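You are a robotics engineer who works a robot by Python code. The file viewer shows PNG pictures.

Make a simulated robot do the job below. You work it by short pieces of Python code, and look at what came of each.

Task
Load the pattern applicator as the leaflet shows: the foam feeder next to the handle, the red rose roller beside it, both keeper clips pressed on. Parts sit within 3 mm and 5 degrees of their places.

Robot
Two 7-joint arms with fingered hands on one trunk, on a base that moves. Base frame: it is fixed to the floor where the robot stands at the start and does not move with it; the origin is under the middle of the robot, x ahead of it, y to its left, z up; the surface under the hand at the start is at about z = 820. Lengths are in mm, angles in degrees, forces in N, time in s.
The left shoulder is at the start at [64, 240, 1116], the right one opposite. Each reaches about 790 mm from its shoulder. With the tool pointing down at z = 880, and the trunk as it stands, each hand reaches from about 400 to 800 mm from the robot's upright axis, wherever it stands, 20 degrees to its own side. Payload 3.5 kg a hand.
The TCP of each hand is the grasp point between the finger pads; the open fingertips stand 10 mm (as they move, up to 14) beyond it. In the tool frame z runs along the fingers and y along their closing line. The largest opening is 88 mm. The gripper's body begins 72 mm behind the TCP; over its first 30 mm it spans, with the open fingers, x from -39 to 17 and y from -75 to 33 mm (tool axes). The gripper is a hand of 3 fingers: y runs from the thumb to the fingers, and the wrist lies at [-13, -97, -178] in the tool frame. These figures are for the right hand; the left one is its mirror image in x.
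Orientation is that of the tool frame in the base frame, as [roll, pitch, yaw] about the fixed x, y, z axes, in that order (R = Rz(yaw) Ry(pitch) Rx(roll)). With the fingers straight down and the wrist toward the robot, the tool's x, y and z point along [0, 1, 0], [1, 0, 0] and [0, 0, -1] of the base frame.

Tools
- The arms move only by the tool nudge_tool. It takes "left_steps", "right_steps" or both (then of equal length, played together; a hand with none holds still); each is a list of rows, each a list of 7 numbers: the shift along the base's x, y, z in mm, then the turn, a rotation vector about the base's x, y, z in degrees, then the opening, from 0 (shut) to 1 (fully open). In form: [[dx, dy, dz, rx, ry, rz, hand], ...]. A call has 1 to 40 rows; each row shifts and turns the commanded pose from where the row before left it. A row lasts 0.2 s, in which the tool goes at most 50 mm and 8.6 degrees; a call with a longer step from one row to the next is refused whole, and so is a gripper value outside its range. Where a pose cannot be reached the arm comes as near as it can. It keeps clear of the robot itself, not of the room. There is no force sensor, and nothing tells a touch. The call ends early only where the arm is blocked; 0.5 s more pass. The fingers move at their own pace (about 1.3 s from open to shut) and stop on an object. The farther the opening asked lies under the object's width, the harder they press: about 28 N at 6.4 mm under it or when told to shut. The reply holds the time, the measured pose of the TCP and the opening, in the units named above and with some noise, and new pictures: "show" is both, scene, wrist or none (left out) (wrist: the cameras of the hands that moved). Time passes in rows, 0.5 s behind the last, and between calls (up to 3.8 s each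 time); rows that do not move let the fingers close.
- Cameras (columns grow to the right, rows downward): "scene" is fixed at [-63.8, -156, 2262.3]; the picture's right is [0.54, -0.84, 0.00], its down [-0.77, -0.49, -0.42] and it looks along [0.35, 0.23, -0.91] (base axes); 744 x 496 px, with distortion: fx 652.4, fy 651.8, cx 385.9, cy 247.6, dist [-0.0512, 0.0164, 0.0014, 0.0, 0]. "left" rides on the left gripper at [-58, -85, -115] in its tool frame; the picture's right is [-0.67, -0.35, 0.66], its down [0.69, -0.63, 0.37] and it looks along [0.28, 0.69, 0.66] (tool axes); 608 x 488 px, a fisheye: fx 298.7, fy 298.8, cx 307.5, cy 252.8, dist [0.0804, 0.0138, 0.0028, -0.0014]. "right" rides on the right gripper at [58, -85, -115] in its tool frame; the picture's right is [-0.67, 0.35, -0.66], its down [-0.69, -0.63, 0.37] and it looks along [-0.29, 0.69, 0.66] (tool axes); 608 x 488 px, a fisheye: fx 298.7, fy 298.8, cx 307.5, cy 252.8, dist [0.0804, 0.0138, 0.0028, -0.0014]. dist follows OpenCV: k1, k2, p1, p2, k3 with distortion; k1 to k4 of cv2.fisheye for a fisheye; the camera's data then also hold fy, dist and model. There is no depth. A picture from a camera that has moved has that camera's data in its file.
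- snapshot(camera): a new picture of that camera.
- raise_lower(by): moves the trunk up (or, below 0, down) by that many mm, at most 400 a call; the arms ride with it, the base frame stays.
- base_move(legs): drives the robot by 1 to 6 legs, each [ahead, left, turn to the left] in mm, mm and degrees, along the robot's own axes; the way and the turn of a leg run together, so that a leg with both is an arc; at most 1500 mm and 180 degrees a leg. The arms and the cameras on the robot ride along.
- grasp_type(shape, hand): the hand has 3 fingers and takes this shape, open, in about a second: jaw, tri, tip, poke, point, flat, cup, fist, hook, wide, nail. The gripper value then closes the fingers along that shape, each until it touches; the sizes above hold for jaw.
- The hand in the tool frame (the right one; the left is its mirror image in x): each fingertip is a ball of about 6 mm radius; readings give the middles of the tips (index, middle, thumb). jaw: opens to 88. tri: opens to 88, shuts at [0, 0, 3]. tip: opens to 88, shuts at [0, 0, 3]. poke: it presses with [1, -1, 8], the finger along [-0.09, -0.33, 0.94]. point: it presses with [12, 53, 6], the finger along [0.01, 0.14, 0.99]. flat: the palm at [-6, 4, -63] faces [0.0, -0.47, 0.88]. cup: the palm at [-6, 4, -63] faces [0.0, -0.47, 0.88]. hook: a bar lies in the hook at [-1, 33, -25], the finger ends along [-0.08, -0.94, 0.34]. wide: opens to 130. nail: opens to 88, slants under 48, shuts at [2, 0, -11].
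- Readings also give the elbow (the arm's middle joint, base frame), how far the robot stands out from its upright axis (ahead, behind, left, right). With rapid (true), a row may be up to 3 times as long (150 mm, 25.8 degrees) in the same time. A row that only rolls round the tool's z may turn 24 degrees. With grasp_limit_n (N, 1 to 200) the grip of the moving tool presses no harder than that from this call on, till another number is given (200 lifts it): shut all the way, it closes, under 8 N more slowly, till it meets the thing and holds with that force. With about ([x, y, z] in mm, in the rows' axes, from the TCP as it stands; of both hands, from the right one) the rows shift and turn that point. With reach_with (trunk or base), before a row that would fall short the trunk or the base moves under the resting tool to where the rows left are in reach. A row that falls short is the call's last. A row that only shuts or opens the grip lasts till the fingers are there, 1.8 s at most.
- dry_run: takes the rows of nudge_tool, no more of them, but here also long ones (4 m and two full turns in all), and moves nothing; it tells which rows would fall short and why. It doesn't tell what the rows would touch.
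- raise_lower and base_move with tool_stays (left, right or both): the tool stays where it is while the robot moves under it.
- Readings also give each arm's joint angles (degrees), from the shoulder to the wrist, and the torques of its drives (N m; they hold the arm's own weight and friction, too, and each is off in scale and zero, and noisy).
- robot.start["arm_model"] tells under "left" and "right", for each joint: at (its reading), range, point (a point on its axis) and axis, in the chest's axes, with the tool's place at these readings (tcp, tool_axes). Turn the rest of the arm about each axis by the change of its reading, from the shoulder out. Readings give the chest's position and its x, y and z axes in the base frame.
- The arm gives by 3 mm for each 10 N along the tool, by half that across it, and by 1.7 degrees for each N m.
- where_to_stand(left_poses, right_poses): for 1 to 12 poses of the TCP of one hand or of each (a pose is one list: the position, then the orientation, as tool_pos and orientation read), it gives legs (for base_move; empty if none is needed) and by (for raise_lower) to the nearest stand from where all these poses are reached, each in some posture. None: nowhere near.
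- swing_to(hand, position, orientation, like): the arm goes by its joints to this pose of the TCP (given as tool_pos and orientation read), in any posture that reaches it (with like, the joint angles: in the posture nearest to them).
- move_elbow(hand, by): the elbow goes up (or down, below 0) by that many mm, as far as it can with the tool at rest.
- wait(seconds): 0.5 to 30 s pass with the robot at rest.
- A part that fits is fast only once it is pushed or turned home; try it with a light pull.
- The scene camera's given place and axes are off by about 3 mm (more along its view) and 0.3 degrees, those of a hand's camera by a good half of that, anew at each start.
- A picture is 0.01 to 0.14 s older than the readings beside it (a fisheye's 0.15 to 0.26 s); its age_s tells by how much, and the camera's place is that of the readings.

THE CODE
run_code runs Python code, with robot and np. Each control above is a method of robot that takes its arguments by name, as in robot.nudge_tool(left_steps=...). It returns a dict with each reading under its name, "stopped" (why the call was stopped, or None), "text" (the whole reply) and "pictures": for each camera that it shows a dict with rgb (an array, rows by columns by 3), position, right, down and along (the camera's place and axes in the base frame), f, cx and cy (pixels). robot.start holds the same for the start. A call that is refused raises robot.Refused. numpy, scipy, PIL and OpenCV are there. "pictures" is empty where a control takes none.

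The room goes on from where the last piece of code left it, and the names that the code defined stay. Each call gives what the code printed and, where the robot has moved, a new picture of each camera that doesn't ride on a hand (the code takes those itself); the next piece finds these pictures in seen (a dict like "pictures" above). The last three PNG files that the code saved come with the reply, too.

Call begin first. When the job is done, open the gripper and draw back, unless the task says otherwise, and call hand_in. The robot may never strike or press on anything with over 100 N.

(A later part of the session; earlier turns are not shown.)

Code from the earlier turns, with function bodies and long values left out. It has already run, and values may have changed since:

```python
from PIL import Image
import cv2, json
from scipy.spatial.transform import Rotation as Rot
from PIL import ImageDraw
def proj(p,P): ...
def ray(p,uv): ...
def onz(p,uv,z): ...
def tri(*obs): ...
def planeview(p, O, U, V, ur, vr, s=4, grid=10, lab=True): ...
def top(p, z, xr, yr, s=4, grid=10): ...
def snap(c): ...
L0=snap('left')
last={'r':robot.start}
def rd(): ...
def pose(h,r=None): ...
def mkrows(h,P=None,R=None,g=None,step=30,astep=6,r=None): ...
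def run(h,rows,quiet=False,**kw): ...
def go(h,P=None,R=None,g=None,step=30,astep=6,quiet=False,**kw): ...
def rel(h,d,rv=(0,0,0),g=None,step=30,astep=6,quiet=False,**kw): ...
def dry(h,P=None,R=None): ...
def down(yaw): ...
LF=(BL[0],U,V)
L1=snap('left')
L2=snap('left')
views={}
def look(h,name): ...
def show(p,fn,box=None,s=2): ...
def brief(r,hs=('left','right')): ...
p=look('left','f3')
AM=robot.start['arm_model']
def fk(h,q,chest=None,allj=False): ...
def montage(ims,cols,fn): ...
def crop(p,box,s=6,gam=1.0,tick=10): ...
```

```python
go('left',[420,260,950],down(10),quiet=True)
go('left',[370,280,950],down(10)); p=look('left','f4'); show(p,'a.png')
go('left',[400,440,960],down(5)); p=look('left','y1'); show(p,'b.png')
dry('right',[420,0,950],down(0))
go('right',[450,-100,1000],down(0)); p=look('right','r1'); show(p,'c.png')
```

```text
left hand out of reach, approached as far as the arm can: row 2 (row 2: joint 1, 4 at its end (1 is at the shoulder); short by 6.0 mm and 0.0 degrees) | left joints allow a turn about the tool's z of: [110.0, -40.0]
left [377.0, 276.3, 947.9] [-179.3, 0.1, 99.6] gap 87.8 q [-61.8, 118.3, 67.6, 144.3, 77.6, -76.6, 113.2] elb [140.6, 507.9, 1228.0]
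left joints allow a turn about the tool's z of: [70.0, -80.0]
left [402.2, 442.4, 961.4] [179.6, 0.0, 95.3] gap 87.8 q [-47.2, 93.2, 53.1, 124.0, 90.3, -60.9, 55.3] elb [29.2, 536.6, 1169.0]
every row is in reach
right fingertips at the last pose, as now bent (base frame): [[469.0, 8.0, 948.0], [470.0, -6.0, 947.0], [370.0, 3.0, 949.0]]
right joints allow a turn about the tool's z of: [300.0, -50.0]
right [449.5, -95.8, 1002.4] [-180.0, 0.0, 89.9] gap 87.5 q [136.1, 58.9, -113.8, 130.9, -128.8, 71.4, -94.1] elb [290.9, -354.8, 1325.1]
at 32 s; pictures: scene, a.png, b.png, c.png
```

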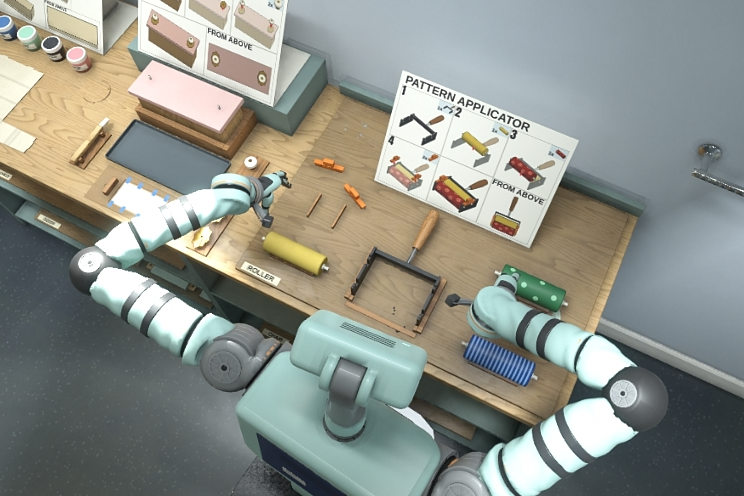

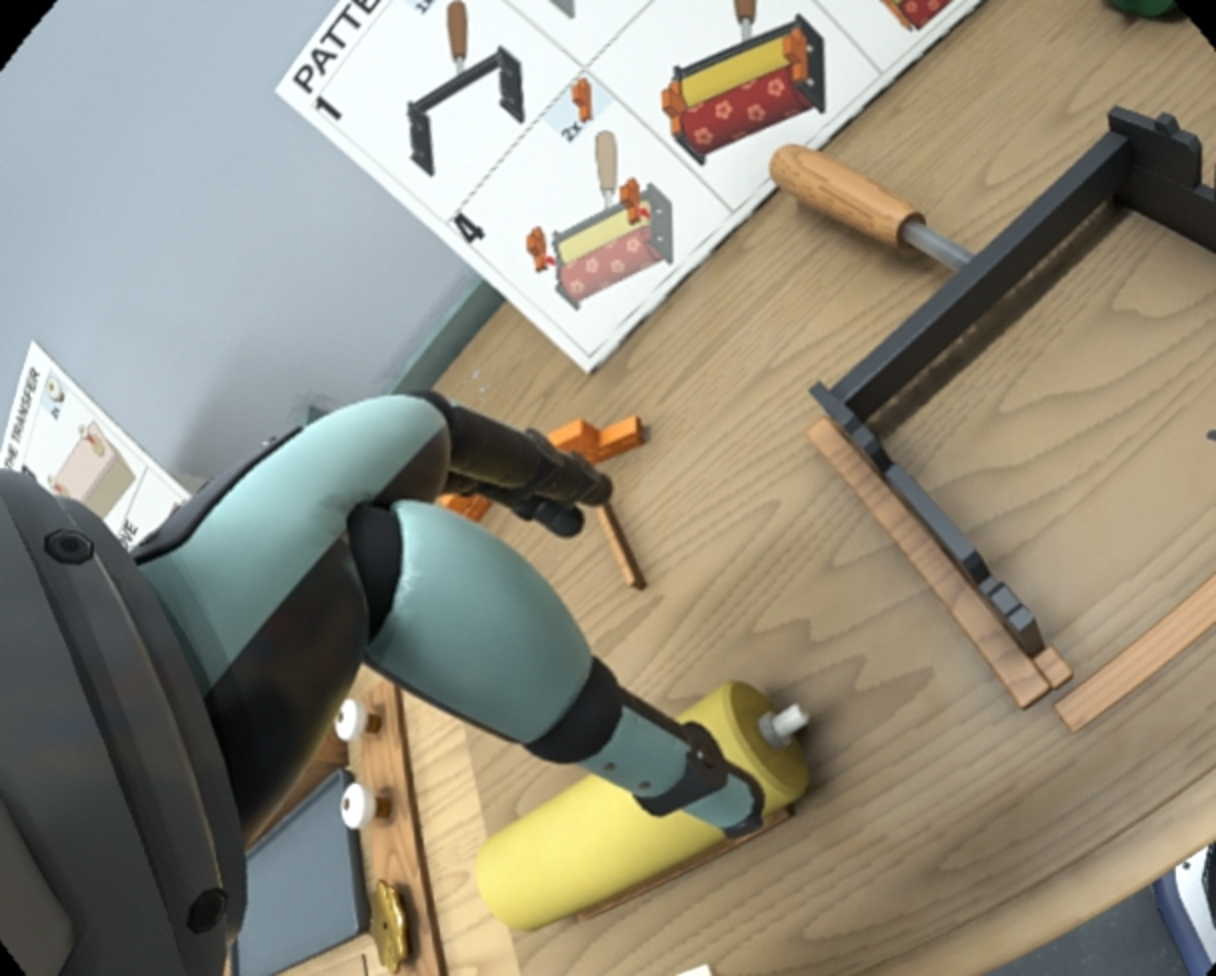

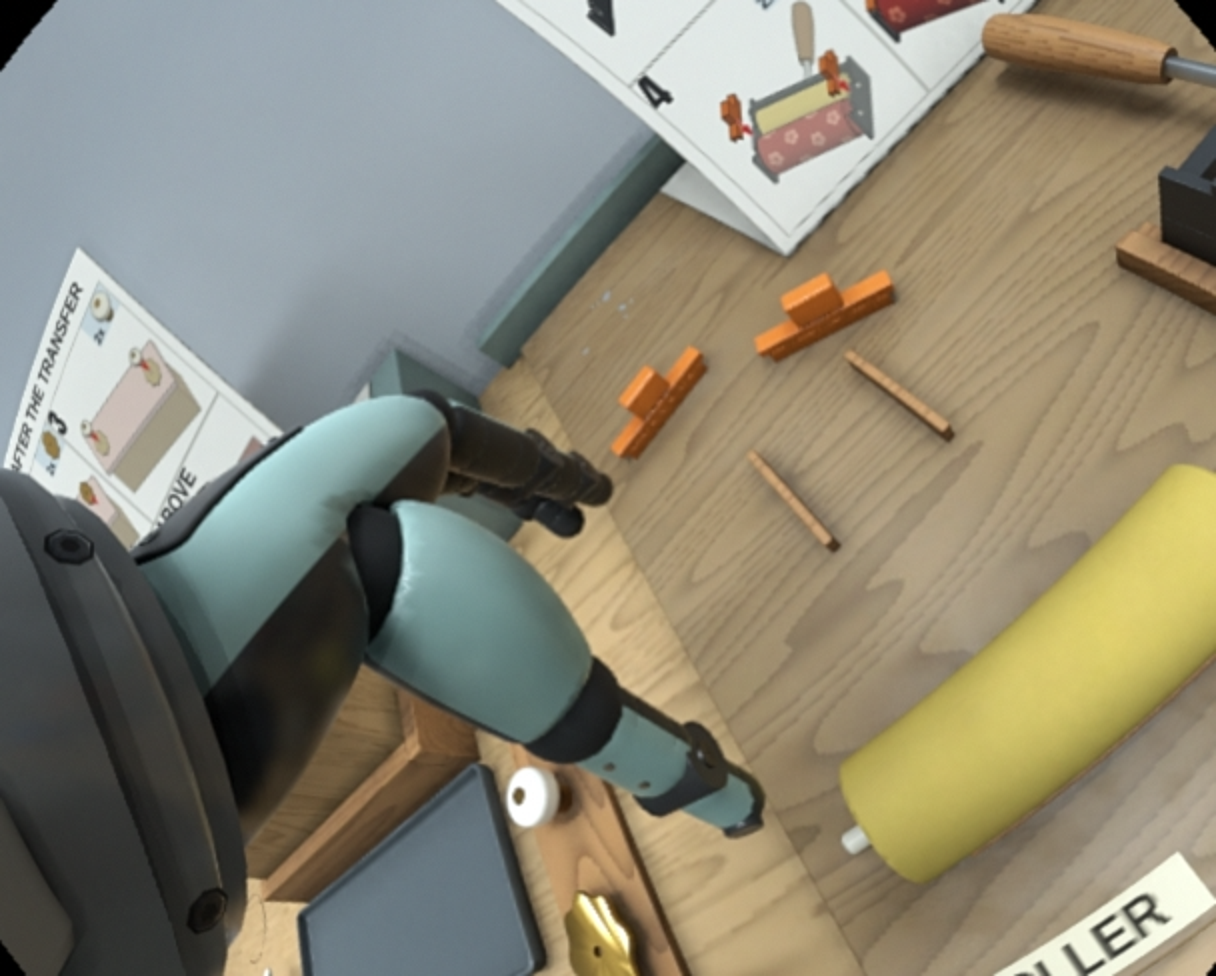

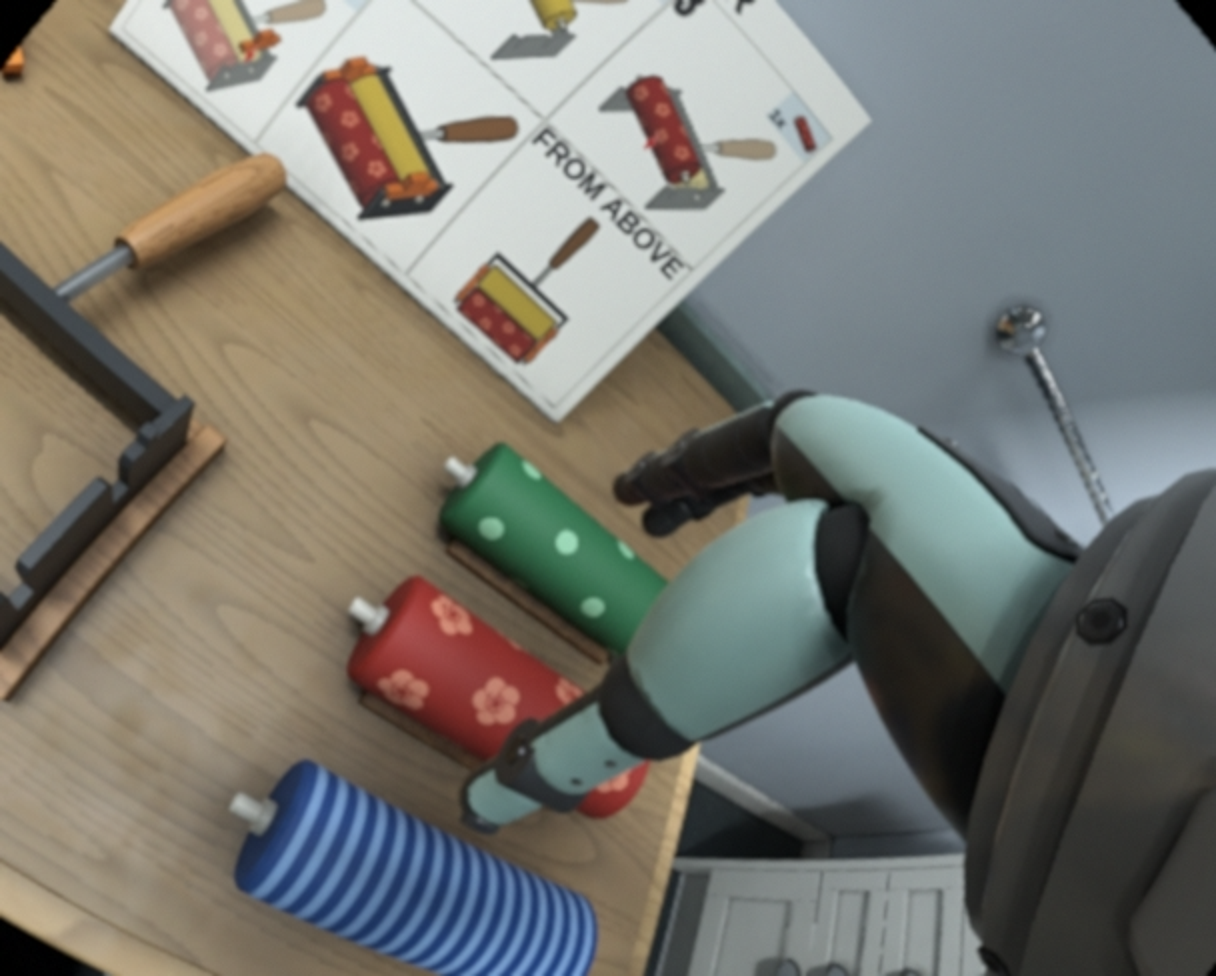

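```python
go('right',[450,-200,960],down(0),quiet=True); p=look('right','r2'); i1=show(p,None,s=1.3)
go('right',[480,-260,960],down(15),quiet=True); p=look('right','r3'); i2=show(p,None,s=1.3)
go('right',[420,-60,950],down(5),quiet=True); p=look('right','r4'); i3=show(p,None,s=1.3)
go('right',[400,20,950],down(5)); p=look('right','r5'); i4=show(p,None,s=1.3)
montage([i1,i2,i3,i4],2,'a.png')
go('right',[430,60,950],down(-25)); p=look('right','r6'); i1=show(p,None,s=1.3)
go('right',[430,110,960],down(5)); p=look('right','r7'); i2=show(p,None,s=1.3)
go('right',[450,60,960],down(35)); p=look('right','r8'); i3=show(p,None,s=1.3)
go('right',[450,-60,1000],down(5)); p=look('right','r9'); i4=show(p,None,s=1.3)
montage([i1,i2,i3,i4],2,'b.png')
```

```text
right joints allow a turn about the tool's z of: [300.0, -60.0]
right [400.8, 20.1, 947.7] [179.7, -0.1, 94.6] gap 87.5 q [127.1, 34.3, -102.5, 125.9, -138.5, 83.9, -82.7] elb [346.7, -239.2, 1281.2]
right joints allow a turn about the tool's z of: [280.0, -90.0]
right [430.6, 59.5, 952.0] [180.0, -0.2, 64.9] gap 87.5 q [128.7, 20.3, -100.9, 104.7, -126.6, 98.9, -75.2] elb [347.8, -166.8, 1271.6]
right joints allow a turn about the tool's z of: [30.0, -70.0]
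right [429.4, 109.9, 959.7] [180.0, 0.5, 94.9] gap 87.5 q [128.0, 20.9, -98.7, 104.8, -130.1, 82.8, -91.6] elb [349.4, -169.6, 1269.7]
right joints allow a turn about the tool's z of: [120.0, -30.0]
right [450.0, 60.6, 959.9] [-179.8, -0.1, 125.1] gap 87.5 q [121.2, 38.7, -99.8, 114.1, -129.9, 58.2, -114.3] elb [358.6, -266.8, 1260.4]
right joints allow a turn about the tool's z of: [300.0, -50.0]
right [447.8, -61.2, 999.1] [179.8, -0.3, 95.4] gap 87.5 q [128.2, 55.4, -103.7, 128.7, -132.3, 76.4, -99.1] elb [315.1, -344.9, 1299.0]
at 48 s; pictures: scene, a.png, b.png
```

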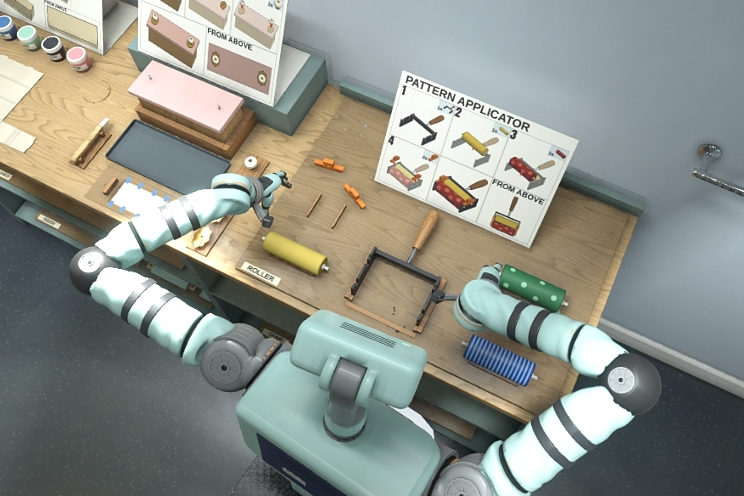

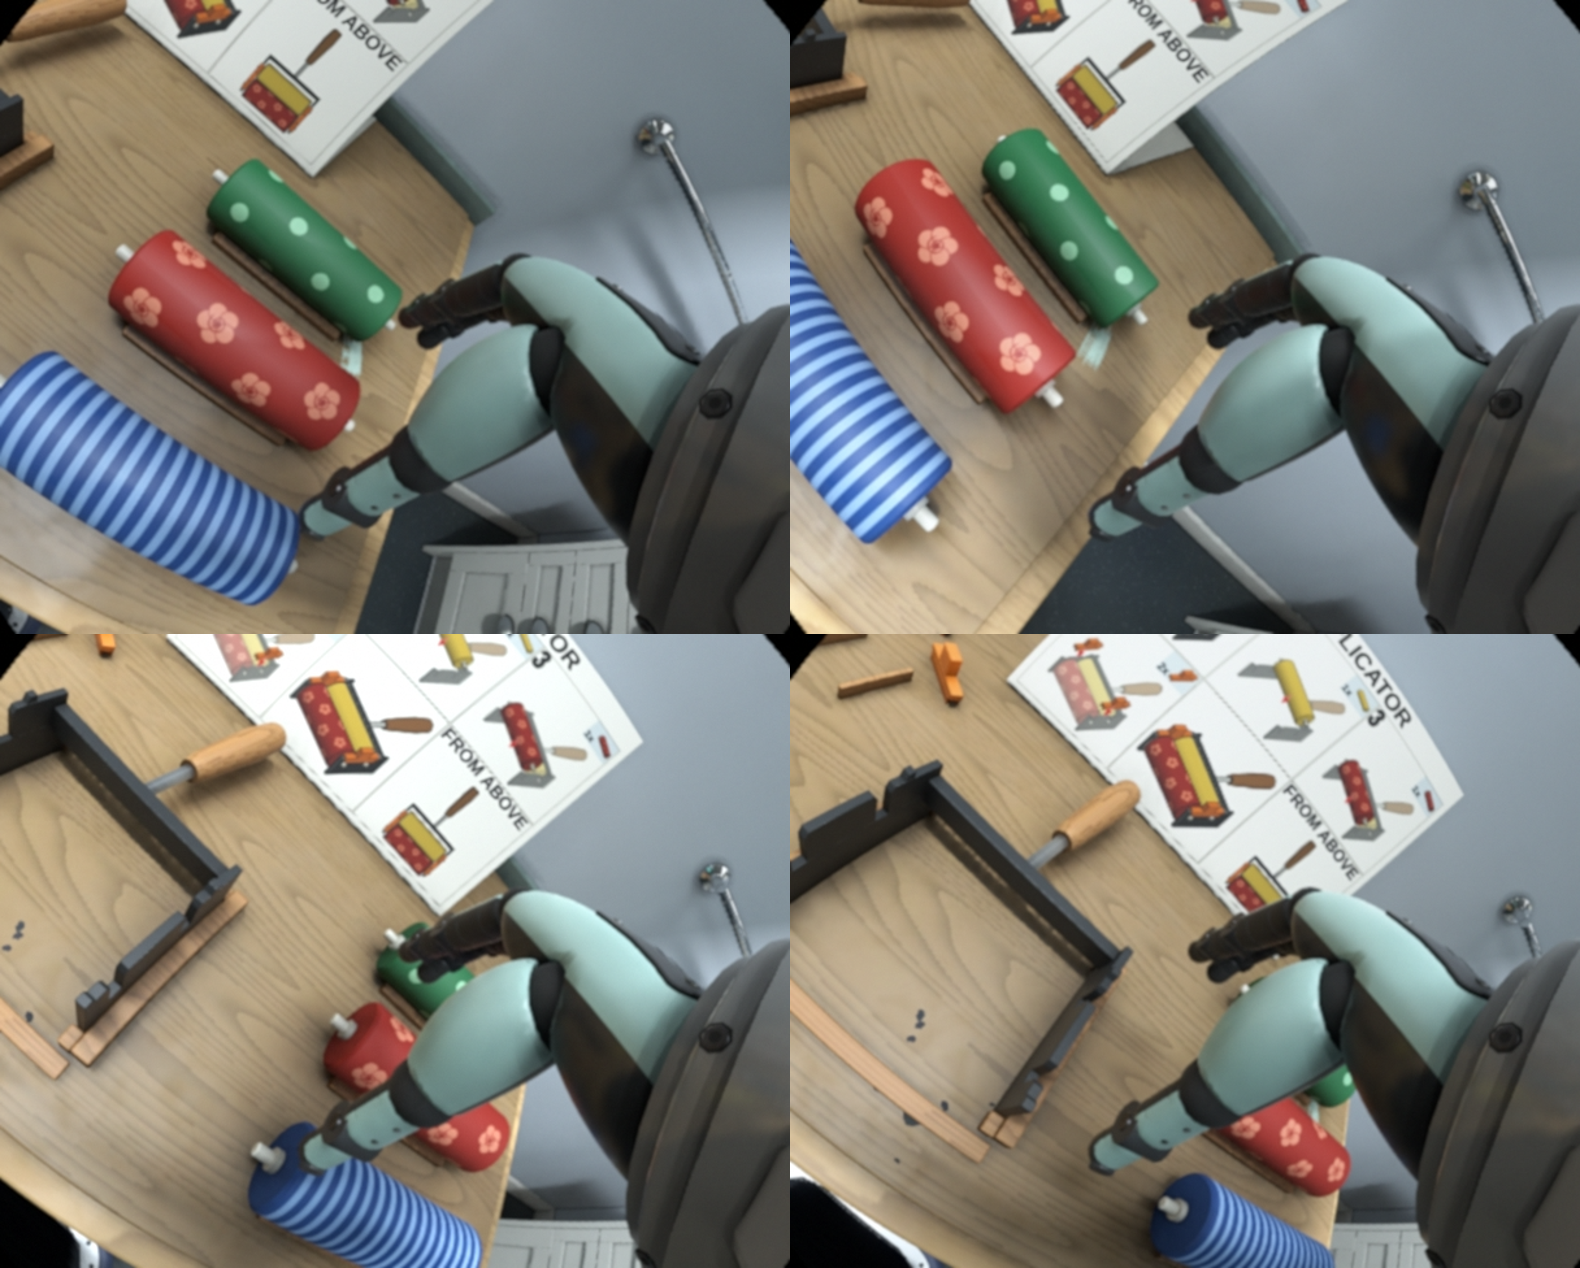

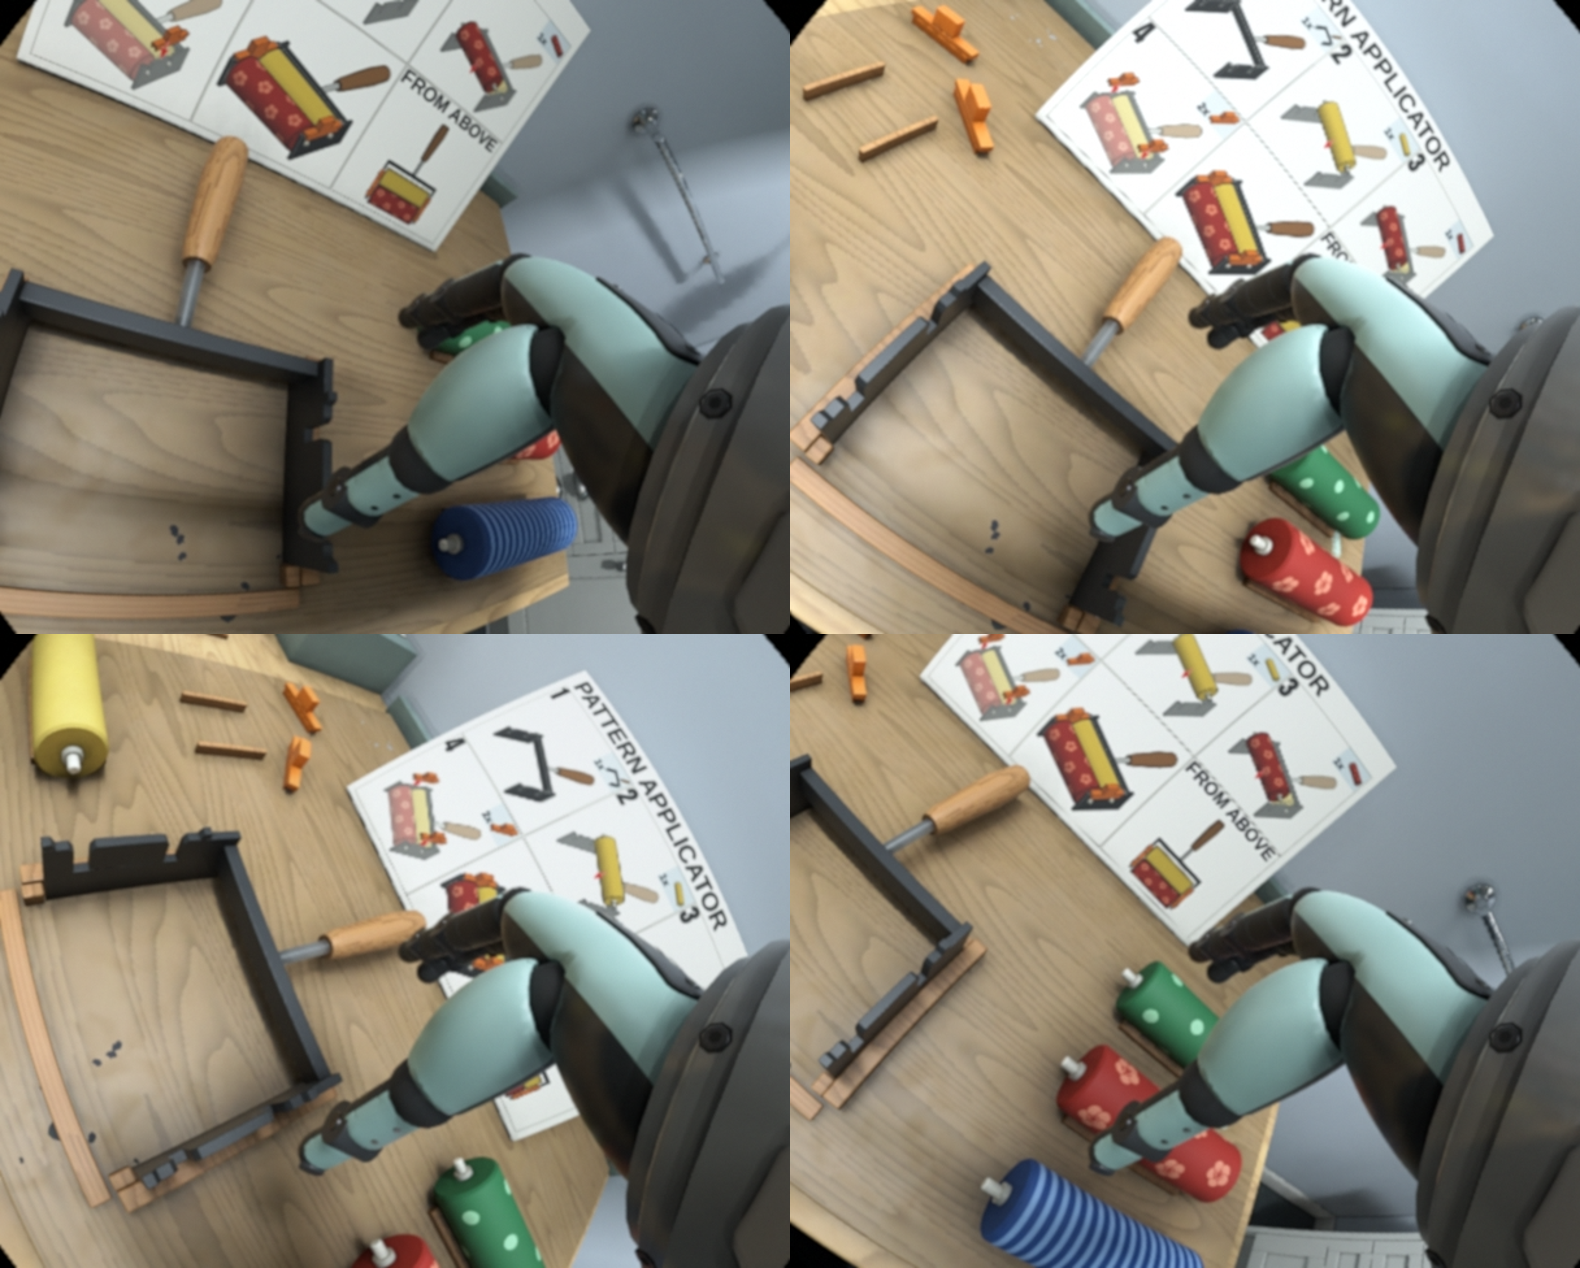

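```python
def rect(p,O,U,V,ur,vr,s):
    us=np.arange(ur[0],ur[1],1/s);vs=np.arange(vr[0],vr[1],1/s)
    uu,vv=np.meshgrid(us,vs)
    P=np.array(O,float)+uu.reshape(-1,1)*np.array(U,float)+vv.reshape(-1,1)*np.array(V,float)
    uv=proj(p,P).astype(np.float32)
    mx=uv[:,0].reshape(uu.shape);my=uv[:,1].reshape(uu.shape)
    img=cv2.remap(p['rgb'],mx,my,cv2.INTER_CUBIC)
    ok=cv2.remap(HM[p['hand']],mx,my,cv2.INTER_NEAREST)>0
    ok&=((P-p['position'])@p['along']>0).reshape(uu.shape)
    # mm per pixel
    gx=np.gradient(mx);gy=np.gradient(my)
    res=1/np.sqrt(np.abs(gx[0]*gy[1]-gx[1]*gy[0])+1e-12)/s
    return img,ok,res
HM={}
m=np.full((488,608),255,np.uint8);m[:3]=0;m[-3:]=0;m[:,:3]=0;m[:,-3:]=0
poly=np.array([(0,225),(60,235),(70,255),(140,205),(210,188),(270,205),(312,235),(312,255),(290,275),(275,275),(305,330),(360,355),(390,395),(380,425),(320,415),(180,345),(130,430),(125,488),(0,488)])
cv2.fillPoly(m,[poly],0)
yy,xx=np.mgrid[:488,:608];m[np.hypot(xx-307,yy-252)>360]=0
HM['left']=m;HM['right']=np.roll(m[:,::-1],8,axis=1).copy();HM['right'][:,:3]=0;HM['right'][:,-12:]=0
def hp(img,s):
    g=np.log(img.astype(np.float32).mean(2)+10)
    return cv2.GaussianBlur(g,(0,0),0.6*s)-cv2.GaussianBlur(g,(0,0),4*s)
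for a,b,xr,yr in [('f1','f2',(490,620),(170,300)),('c2','c3',(470,530),(440,470)),('r5','r6',(360,460),(60,170)),('f3','r7',(360,460),(60,170))]:
    out=[]
    for z in np.arange(814,832,1.0):
        A,oa,_=rect(views[a],[0,0,z],[1,0,0],[0,1,0],xr,yr,1.5);B,ob,_=rect(views[b],[0,0,z],[1,0,0],[0,1,0],xr,yr,1.5)
        k=oa&ob; out.append((round(float(np.corrcoef(hp(A,1.5)[k],hp(B,1.5)[k])[0,1]),2),z))
    print(a,b,sorted(out)[-3:])
```

```text
f1 f2 [(0.6, np.float64(829.0)), (0.66, np.float64(830.0)), (0.73, np.float64(831.0))]
c2 c3 [(0.62, np.float64(829.0)), (0.7, np.float64(830.0)), (0.76, np.float64(831.0))]
r5 r6 [(0.85, np.float64(829.0)), (0.88, np.float64(830.0)), (0.88, np.float64(831.0))]
f3 r7 [(0.85, np.float64(829.0)), (0.88, np.float64(830.0)), (0.9, np.float64(831.0))]
at 48 s; pictures: none, as the robot has not moved
```

```python
from scipy.sparse import lil_matrix
def tracks_on(names,O,U,V,ur,vr,s=1.5,win=11,srch=6,maxres=1.8,thr=0.8,nf=120,wood=True,src=None):
    src=src or views
    O=np.array(O,float);U=np.array(U,float);V=np.array(V,float)
    D={}
    for n in names:
        img,ok,res=rect(src[n],O,U,V,ur,vr,s)
        ok&=res<maxres
        if wood:
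            f=cv2.GaussianBlur(img,(0,0),1).astype(float)+1
            rg=f[...,0]/f[...,1];gb=f[...,1]/f[...,2]
            # plain board only
            isw=(rg>1.03)&(rg<1.25)&(gb>1.03)&(gb<1.55)&(f.mean(2)>45)
            isw=cv2.morphologyEx(isw.astype(np.uint8),cv2.MORPH_CLOSE,np.ones((9,9),np.uint8))>0
            ok&=isw
        D[n]=(hp(img,s),ok,res)
    w=int(win*s);sr=int(srch*s);T=[];taken=np.zeros(D[names[0]][1].shape,np.uint8)
    for n in names:
        H,ok,res=D[n]
        mk=cv2.erode(ok.astype(np.uint8),np.ones((2*w+7,2*w+7),np.uint8),borderValue=0)*(1-taken)
        if mk.sum()==0: continue
        pts=cv2.goodFeaturesToTrack(H,nf,0.03,int(12*s),mask=mk,blockSize=w)
        if pts is None: continue
        for x,y in pts.reshape(-1,2).astype(int):
            if x<w+sr or y<w+sr or x>=H.shape[1]-w-sr or y>=H.shape[0]-w-sr: continue
            tp=H[y-w:y+w+1,x-w:x+w+1]
            P0=O+(ur[0]+x/s)*U+(vr[0]+y/s)*V
            ob=[(n,proj(src[n],P0)[0])]
            for m_ in names:
                if m_==n: continue
                H2,ok2,_=D[m_]
                if not ok2[y-w:y+w+1,x-w:x+w+1].all(): continue
                c=cv2.matchTemplate(H2[y-w-sr:y+w+sr+1,x-w-sr:x+w+sr+1],tp,cv2.TM_CCOEFF_NORMED)
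                j,i=np.unravel_index(c.argmax(),c.shape)
                if c[j,i]<thr or min(i,j)==0 or max(i,j)==2*sr: continue
                g=np.array([(c[j,i+1]-c[j,i-1])/2,(c[j+1,i]-c[j-1,i])/2])
                hxy=(c[j+1,i+1]+c[j-1,i-1]-c[j+1,i-1]-c[j-1,i+1])/4
                Hs=np.array([[c[j,i+1]+c[j,i-1]-2*c[j,i],hxy],[hxy,c[j+1,i]+c[j-1,i]-2*c[j,i]]])
                if np.linalg.eigvalsh(Hs).max()>-0.012: continue
                d=-np.linalg.solve(Hs,g)
                if np.abs(d).max()>1: continue
                P1=P0+(i-sr+d[0])/s*U+(j-sr+d[1])/s*V
                ob.append((m_,proj(src[m_],P1)[0]))
            if len(ob)>=2:
                T.append((P0,ob));cv2.circle(taken,(int(x),int(y)),int(8*s),1,-1)
    return T
names=['c2','c3','c4','c1','f1','f2','f3','f4','L2','y1','L1','r5','r6','r7','r8','r4','r2','r3','r1','r9']
T1=tracks_on(names,[0,0,831.5],[1,0,0],[0,1,0],(270,720),(-300,500))
T2=tracks_on(names,*LF,(0,430),(0,300),wood=False,thr=0.85)
print(len(T1),len(T2))
import collections
print(collections.Counter(n for t in T1 for n,_ in t[1]));print(collections.Counter(n for t in T2 for n,_ in t[1]))
```

```text
311 209
Counter({'f2': 146, 'f1': 137, 'f4': 136, 'L2': 129, 'L1': 125, 'f3': 104, 'y1': 98, 'r6': 93, 'r7': 76, 'c3': 75, 'r2': 73, 'r9': 69, 'r1': 63, 'c1': 60, 'r4': 60, 'r5': 58, 'r8': 54, 'r3': 52, 'c4': 32, 'c2': 29})
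Counter({'r9': 139, 'r5': 137, 'L1': 130, 'r7': 124, 'f3': 117, 'r6': 112, 'r1': 112, 'r4': 109, 'L2': 96, 'f2': 95, 'f4': 90, 'f1': 72, 'r8': 52, 'c3': 41, 'y1': 34, 'c1': 32, 'r2': 21, 'c4': 18, 'r3': 15, 'c2': 14})
at 48 s; pictures: none, as the robot has not moved
```

```python
A=[];B=[]
for i in range(6):
    r=robot.wait(seconds=0.5);p=snap('left');A.append([*r['left_tool_pos'],*r['left_orientation']]);B.append([*p['position'],*p['along']])
print(np.array(A));print(np.array(B))
def camR(p):
    M=np.stack([p['right'],p['down'],p['along']],1);u,_,vt=np.linalg.svd(M);return u@vt
def adj(p,he,dv=None):
    Rc=camR(p);q=dict(p)
    pos=p['position']+Rc@he[:3];Rn=Rc@Rot.from_rotvec(he[3:],degrees=True).as_matrix()
    if dv is not None:
        pos=pos+dv[:3];Rn=Rot.from_rotvec(dv[3:],degrees=True).as_matrix()@Rn
    q.update(position=pos,right=Rn[:,0],down=Rn[:,1],along=Rn[:,2]);return q
def BA(T1,T2,names,sp=0.5,sa=0.12):
    T=T1+T2;nv=len(names);idx={n:i for i,n in enumerate(names)}
    obs={n:([],[]) for n in names}
    for k,(P0,ob) in enumerate(T):
        for n,uv in ob: obs[n][0].append(k);obs[n][1].append(uv)
    obs={n:(np.array(a,int),np.array(b).reshape(-1,2)) for n,(a,b) in obs.items()}
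    n0=12+6*nv+1
    x0=np.concatenate([np.zeros(12+6*nv),[831.5],np.array([t[0] for t in T]).ravel()])
    def f(x):
        X=x[n0:].reshape(-1,3);out=[]
        for n in names:
            p=views[n];he=x[:6] if p['hand']=='left' else x[6:12]
            q=adj(p,he,x[12+6*idx[n]:18+6*idx[n]])
            out.append(((proj(q,X[obs[n][0]])-obs[n][1])/0.3).ravel())
        out.append((X[:len(T1),2]-x[n0-1])/0.3)
        out.append(x[:12]/np.array([2,2,2,.2,.2,.2]*2))
        out.append((x[12:12+6*nv].reshape(-1,6)/np.array([sp]*3+[sa]*3)).ravel())
        return np.concatenate(out)
    m=len(f(x0));J=lil_matrix((m,len(x0)),dtype=int);r0=0
    for n in names:
        hh=0 if views[n]['hand']=='left' else 6
        for k in obs[n][0]:
            J[r0:r0+2,hh:hh+6]=1;J[r0:r0+2,12+6*idx[n]:18+6*idx[n]]=1;J[r0:r0+2,n0+3*k:n0+3*k+3]=1;r0+=2
    nobs=r0
    for k in range(len(T1)): J[r0,n0-1]=1;J[r0,n0+3*k+2]=1;r0+=1
    for k in range(12+6*nv): J[r0,k]=1;r0+=1
    from scipy.optimize._numdiff import approx_derivative,group_columns
    import scipy.sparse as sps, scipy.sparse.linalg as spl
    J=J.tocsr();gr=group_columns(J);x=x0.copy()
    for it in range(12):
        e=f(x);Jm=approx_derivative(f,x,method='2-point',abs_step=1e-4,sparsity=(J,gr))
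        w=np.ones(m);c=[10,6,4,3,2,2,2,2,2,2,2,2][it];w[:nobs+len(T1)]=1/(1+(e[:nobs+len(T1)]/c)**2)
        W=sps.diags(w);dx=spl.spsolve((Jm.T@W@Jm+1e-6*sps.eye(len(x))).tocsc(),-Jm.T@(w*e));x+=dx
    e=f(x)
    print('median px',np.median(np.abs(e[:nobs]))*0.3,'z',x[n0-1]);print('HE',x[:12].reshape(2,6).round(2))
    DV={n:x[12+6*idx[n]:18+6*idx[n]] for n in names}
    for n in names: print(n,DV[n].round(2))
    return {'left':x[:6],'right':x[6:12]},DV,x[n0:].reshape(-1,3),x[n0-1]
HE,DV,XP,ZT=BA(T1,T2,names)
```

```text
[[ 4.002e+02  4.422e+02  9.619e+02  1.796e+02 -1.000e-01  9.530e+01]
 [ 4.003e+02  4.423e+02  9.619e+02  1.796e+02  0.000e+00  9.530e+01]
 [ 4.003e+02  4.423e+02  9.619e+02  1.796e+02  0.000e+00  9.530e+01]
 [ 4.003e+02  4.423e+02  9.619e+02  1.796e+02  0.000e+00  9.530e+01]
 [ 4.003e+02  4.423e+02  9.619e+02  1.796e+02  0.000e+00  9.530e+01]
 [ 4.003e+02  4.423e+02  9.619e+02  1.796e+02  0.000e+00  9.530e+01]]
[[ 3.2350e+02  3.7880e+02  1.0743e+03  6.7000e-01  3.4970e-01 -6.5480e-01]
 [ 3.2350e+02  3.7890e+02  1.0742e+03  6.7000e-01  3.4970e-01 -6.5490e-01]
 [ 3.2350e+02  3.7890e+02  1.0742e+03  6.7000e-01  3.4970e-01 -6.5490e-01]
 [ 3.2350e+02  3.7890e+02  1.0742e+03  6.7000e-01  3.4970e-01 -6.5490e-01]
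 [ 3.2350e+02  3.7890e+02  1.0742e+03  6.7000e-01  3.4970e-01 -6.5490e-01]
 [ 3.2350e+02  3.7890e+02  1.0742e+03  6.7000e-01  3.4970e-01 -6.5490e-01]]
median px 0.050520642376923774 z 832.3341256938988
HE [[-0.16 -1.59  1.21 -0.14  0.05 -0.15]
 [ 1.52 -0.99  2.38 -0.05 -0.15 -0.1 ]]
c2 [ 0.09 -0.66 -0.55 -0.05 -0.02 -0.02]
c3 [ 0.51 -0.12  0.74 -0.04  0.08  0.03]
c4 [-0.45  1.05  0.52 -0.06  0.06 -0.02]
c1 [ 0.59  0.31 -0.39  0.02  0.11  0.05]
f1 [ 0.47  0.39  0.16  0.01 -0.02  0.  ]
f2 [-0.01  0.24  0.25  0.09 -0.08  0.04]
f3 [ 0.07  0.33 -0.07 -0.02 -0.05  0.06]
f4 [-2.22 -0.56 -0.23  0.06 -0.03  0.02]
L2 [ 0.11 -0.98 -0.24 -0.05  0.06 -0.05]
y1 [ 0.29 -0.97  0.05 -0.09  0.03  0.02]
L1 [ 0.01  0.42 -0.22  0.13 -0.1  -0.06]
r5 [-0.35  0.46 -0.3  -0.03 -0.02 -0.09]
r6 [-0.24  0.46  0.76  0.06  0.06 -0.06]
r7 [ 0.5   0.37 -0.03 -0.    0.1  -0.02]
r8 [ 0.84  0.16 -0.98 -0.07 -0.05 -0.04]
r4 [ 0.21 -0.57  0.14  0.02  0.06  0.06]
r2 [-0.19 -0.42  0.71 -0.03 -0.06  0.05]
r3 [-0.36 -0.6  -0.    0.01 -0.07  0.01]
r1 [-0.13  0.77 -0.08  0.02  0.01  0.07]
r9 [ 0.27 -0.09 -0.25  0.08 -0.03  0.06]
at 51 s; pictures: scene
```

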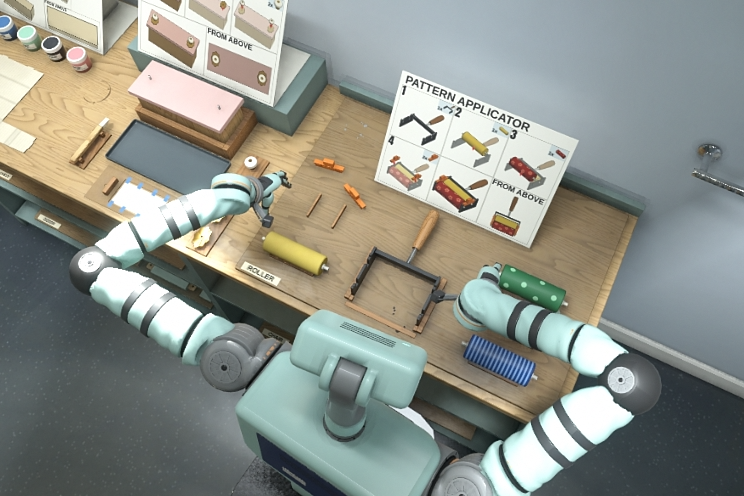

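```python
AV={n:adj(views[n],HE[views[n]['hand']],DV[n]) for n in names}
def cp(box,s,x,y): return (box[0]+x/s-.5,box[1]+y/s-.5)
a=lambda x,y:(AV['L2'],cp((440,150),7,x,y)); b=lambda x,y:(AV['f1'],cp((460,225),6,x,y))
for nm,o in {'far outer':(a(106,152),b(177,127)),'far inner':(a(139,117),b(228,88)),'mid far outer':(a(487,358),b(517,585)),'mid near outer':(a(856,585),b(808,1047)),'mid near inner':(a(888,537),b(871,1005)),'slot1 bottom far':(a(425,410),b(441,519)),'slot2 bottom far':(a(873,701),b(790,1072))}.items():
    print(nm,*tri(*o))
ims=[top(AV[n],876,(335,495),(185,225),7,5) for n in ['f4','f1','f2','r7']]
montage(ims,4,'a.png')
ims=[top(AV[n],876,(345,505),(20,60),7,5) for n in ['r4','r5','r8','r9']]
montage(ims,4,'b.png')
```

```text
far outer [461.  214.9 883.7] [0.1 0.1]
far inner [462.6 209.  881.9] [0.1 0.1]
mid far outer [412.2 209.2 883.1] [0.1 0.1]
mid near outer [372.5 204.8 881.9] [0.1 0.1]
mid near inner [373.4 199.6 881.9] [0.1 0.1]
slot1 bottom far [424.  210.5 861.3] [0. 0.]
slot2 bottom far [369.6 204.8 861.1] [0.2 0.2]
at 51 s; pictures: a.png, b.png
```

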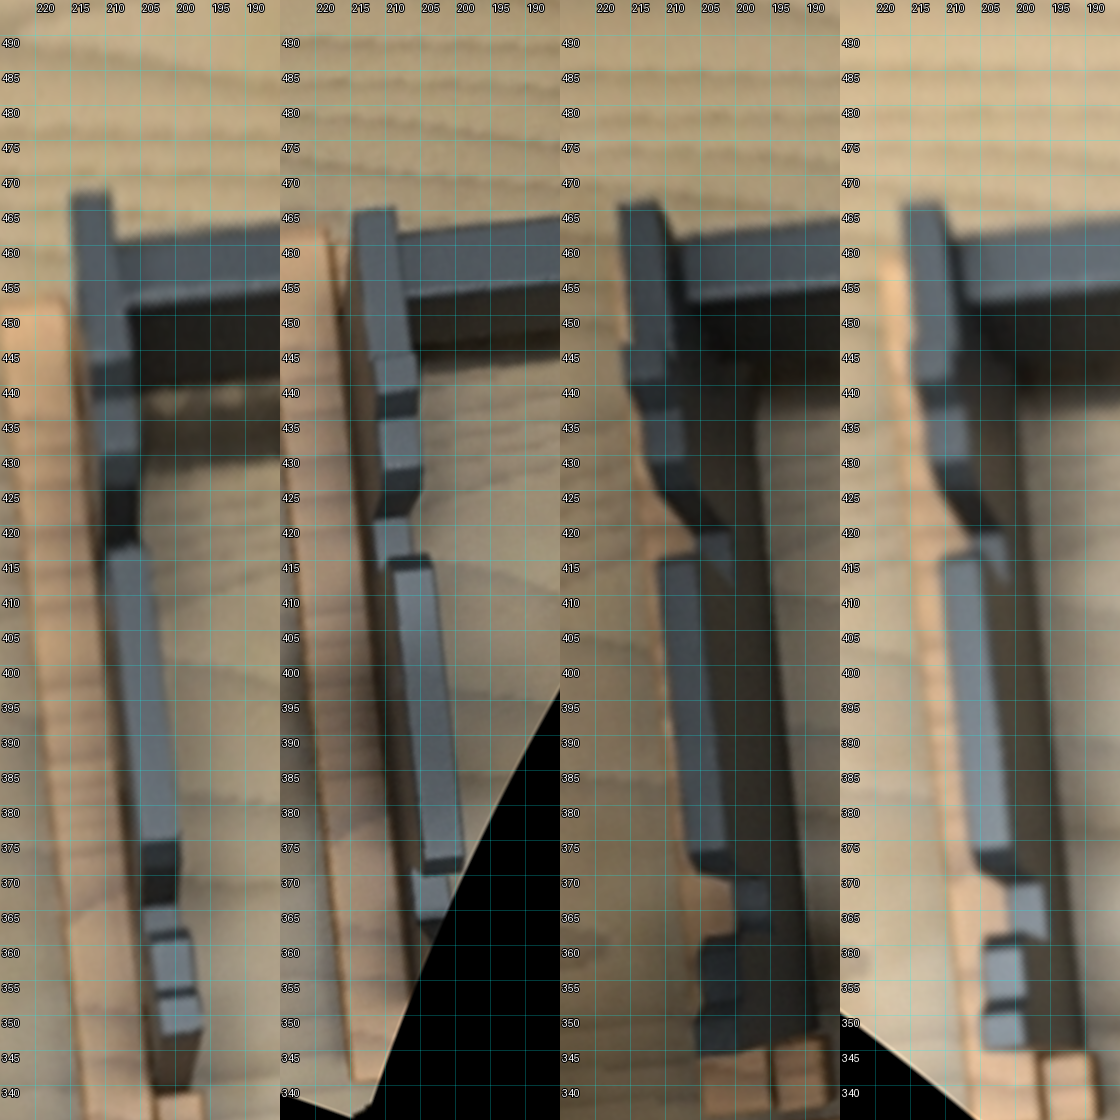

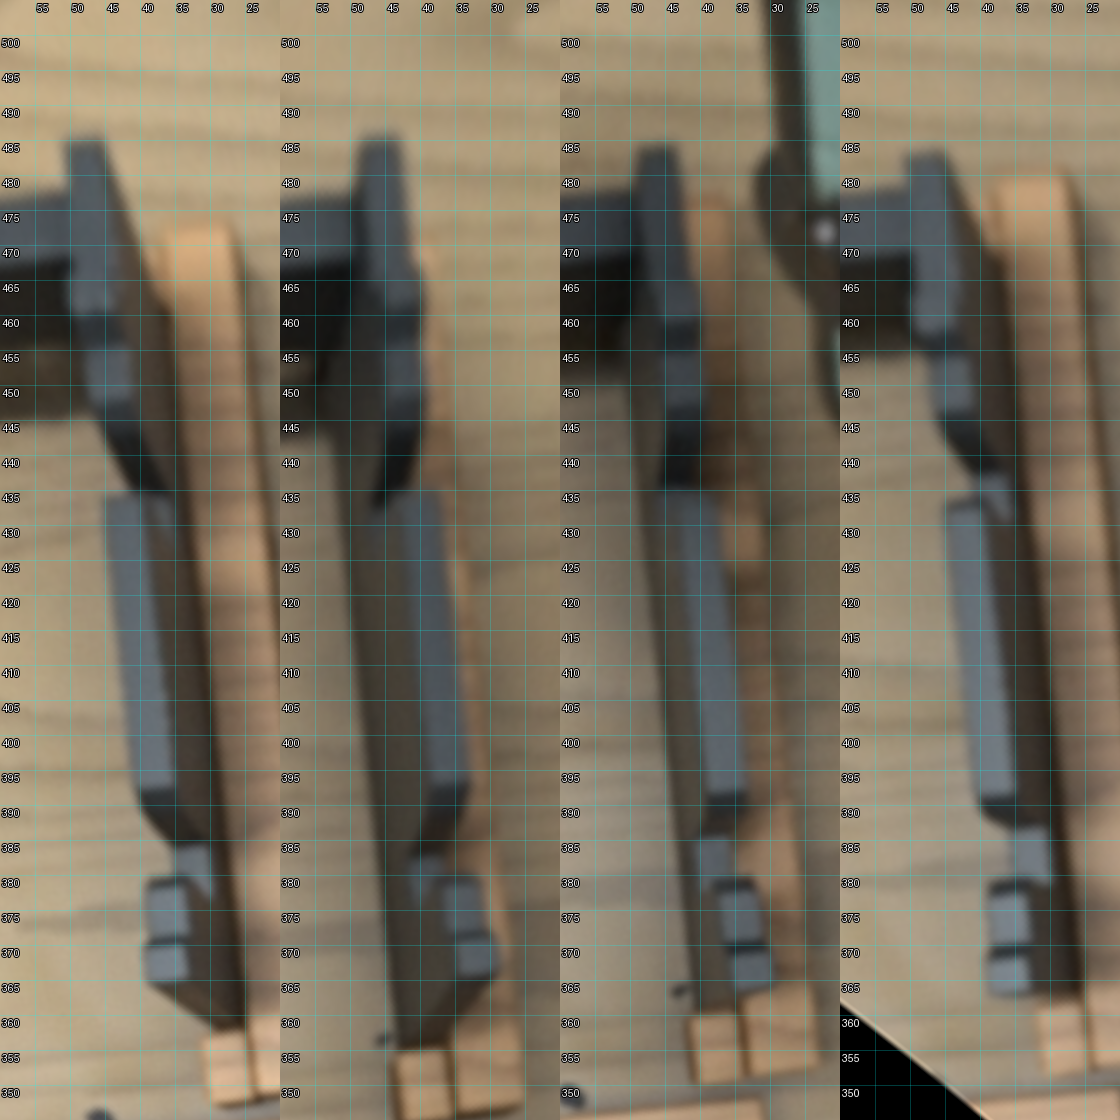

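```python
FY=6.2
def setframe(c,yaw):
    global FO,FU,FV,FY
    FY=yaw;FO=np.array([c[0],c[1],0.]);FU=np.array([np.cos(np.radians(yaw)),np.sin(np.radians(yaw)),0]);FV=np.array([-FU[1],FU[0],0])
setframe((401.5,121.8),6.2)
EZ=np.array([0,0,1.])
def F2W(u,v,z): return FO+u*FU+v*FV+z*EZ
def W2F(P): P=np.array(P,float);return np.array([(P-FO)@FU,(P-FO)@FV,P[2]])
def ftop(p,z,ur,vr,s=7,grid=5): return planeview(p,FO+z*EZ,FV,FU,(vr[1],vr[0]),ur,s,grid)
def fside(p,v,ur,zr,s=7,grid=5): return planeview(p,FO+v*FV,FU,EZ,ur,zr,s,grid)
def gam(p,g=0.6): return {**p,'rgb':(255*(p['rgb']/255.)**g).astype(np.uint8)}
montage([ftop(gam(AV[n]),882.3,(-50,80),(72,96),9) for n in ['f4','f1','f2','r7','L2','r8']],6,'a.png')
montage([ftop(gam(AV[n]),882.3,(-50,80),(-96,-72),9) for n in ['r4','r5','r8','r9','f3','r6']],6,'b.png')
montage([fside(gam(AV['L2']),86.5,(-50,80),(830,895),6),fside(gam(AV['r8']),80.8,(-50,80),(830,895),6),fside(gam(AV['r1']),-86.5,(-50,80),(830,895),6),fside(gam(AV['f3']),-80.8,(-50,80),(830,895),6)],2,'c.png')
```

```text
at 51 s; pictures: a.png, b.png, c.png
```

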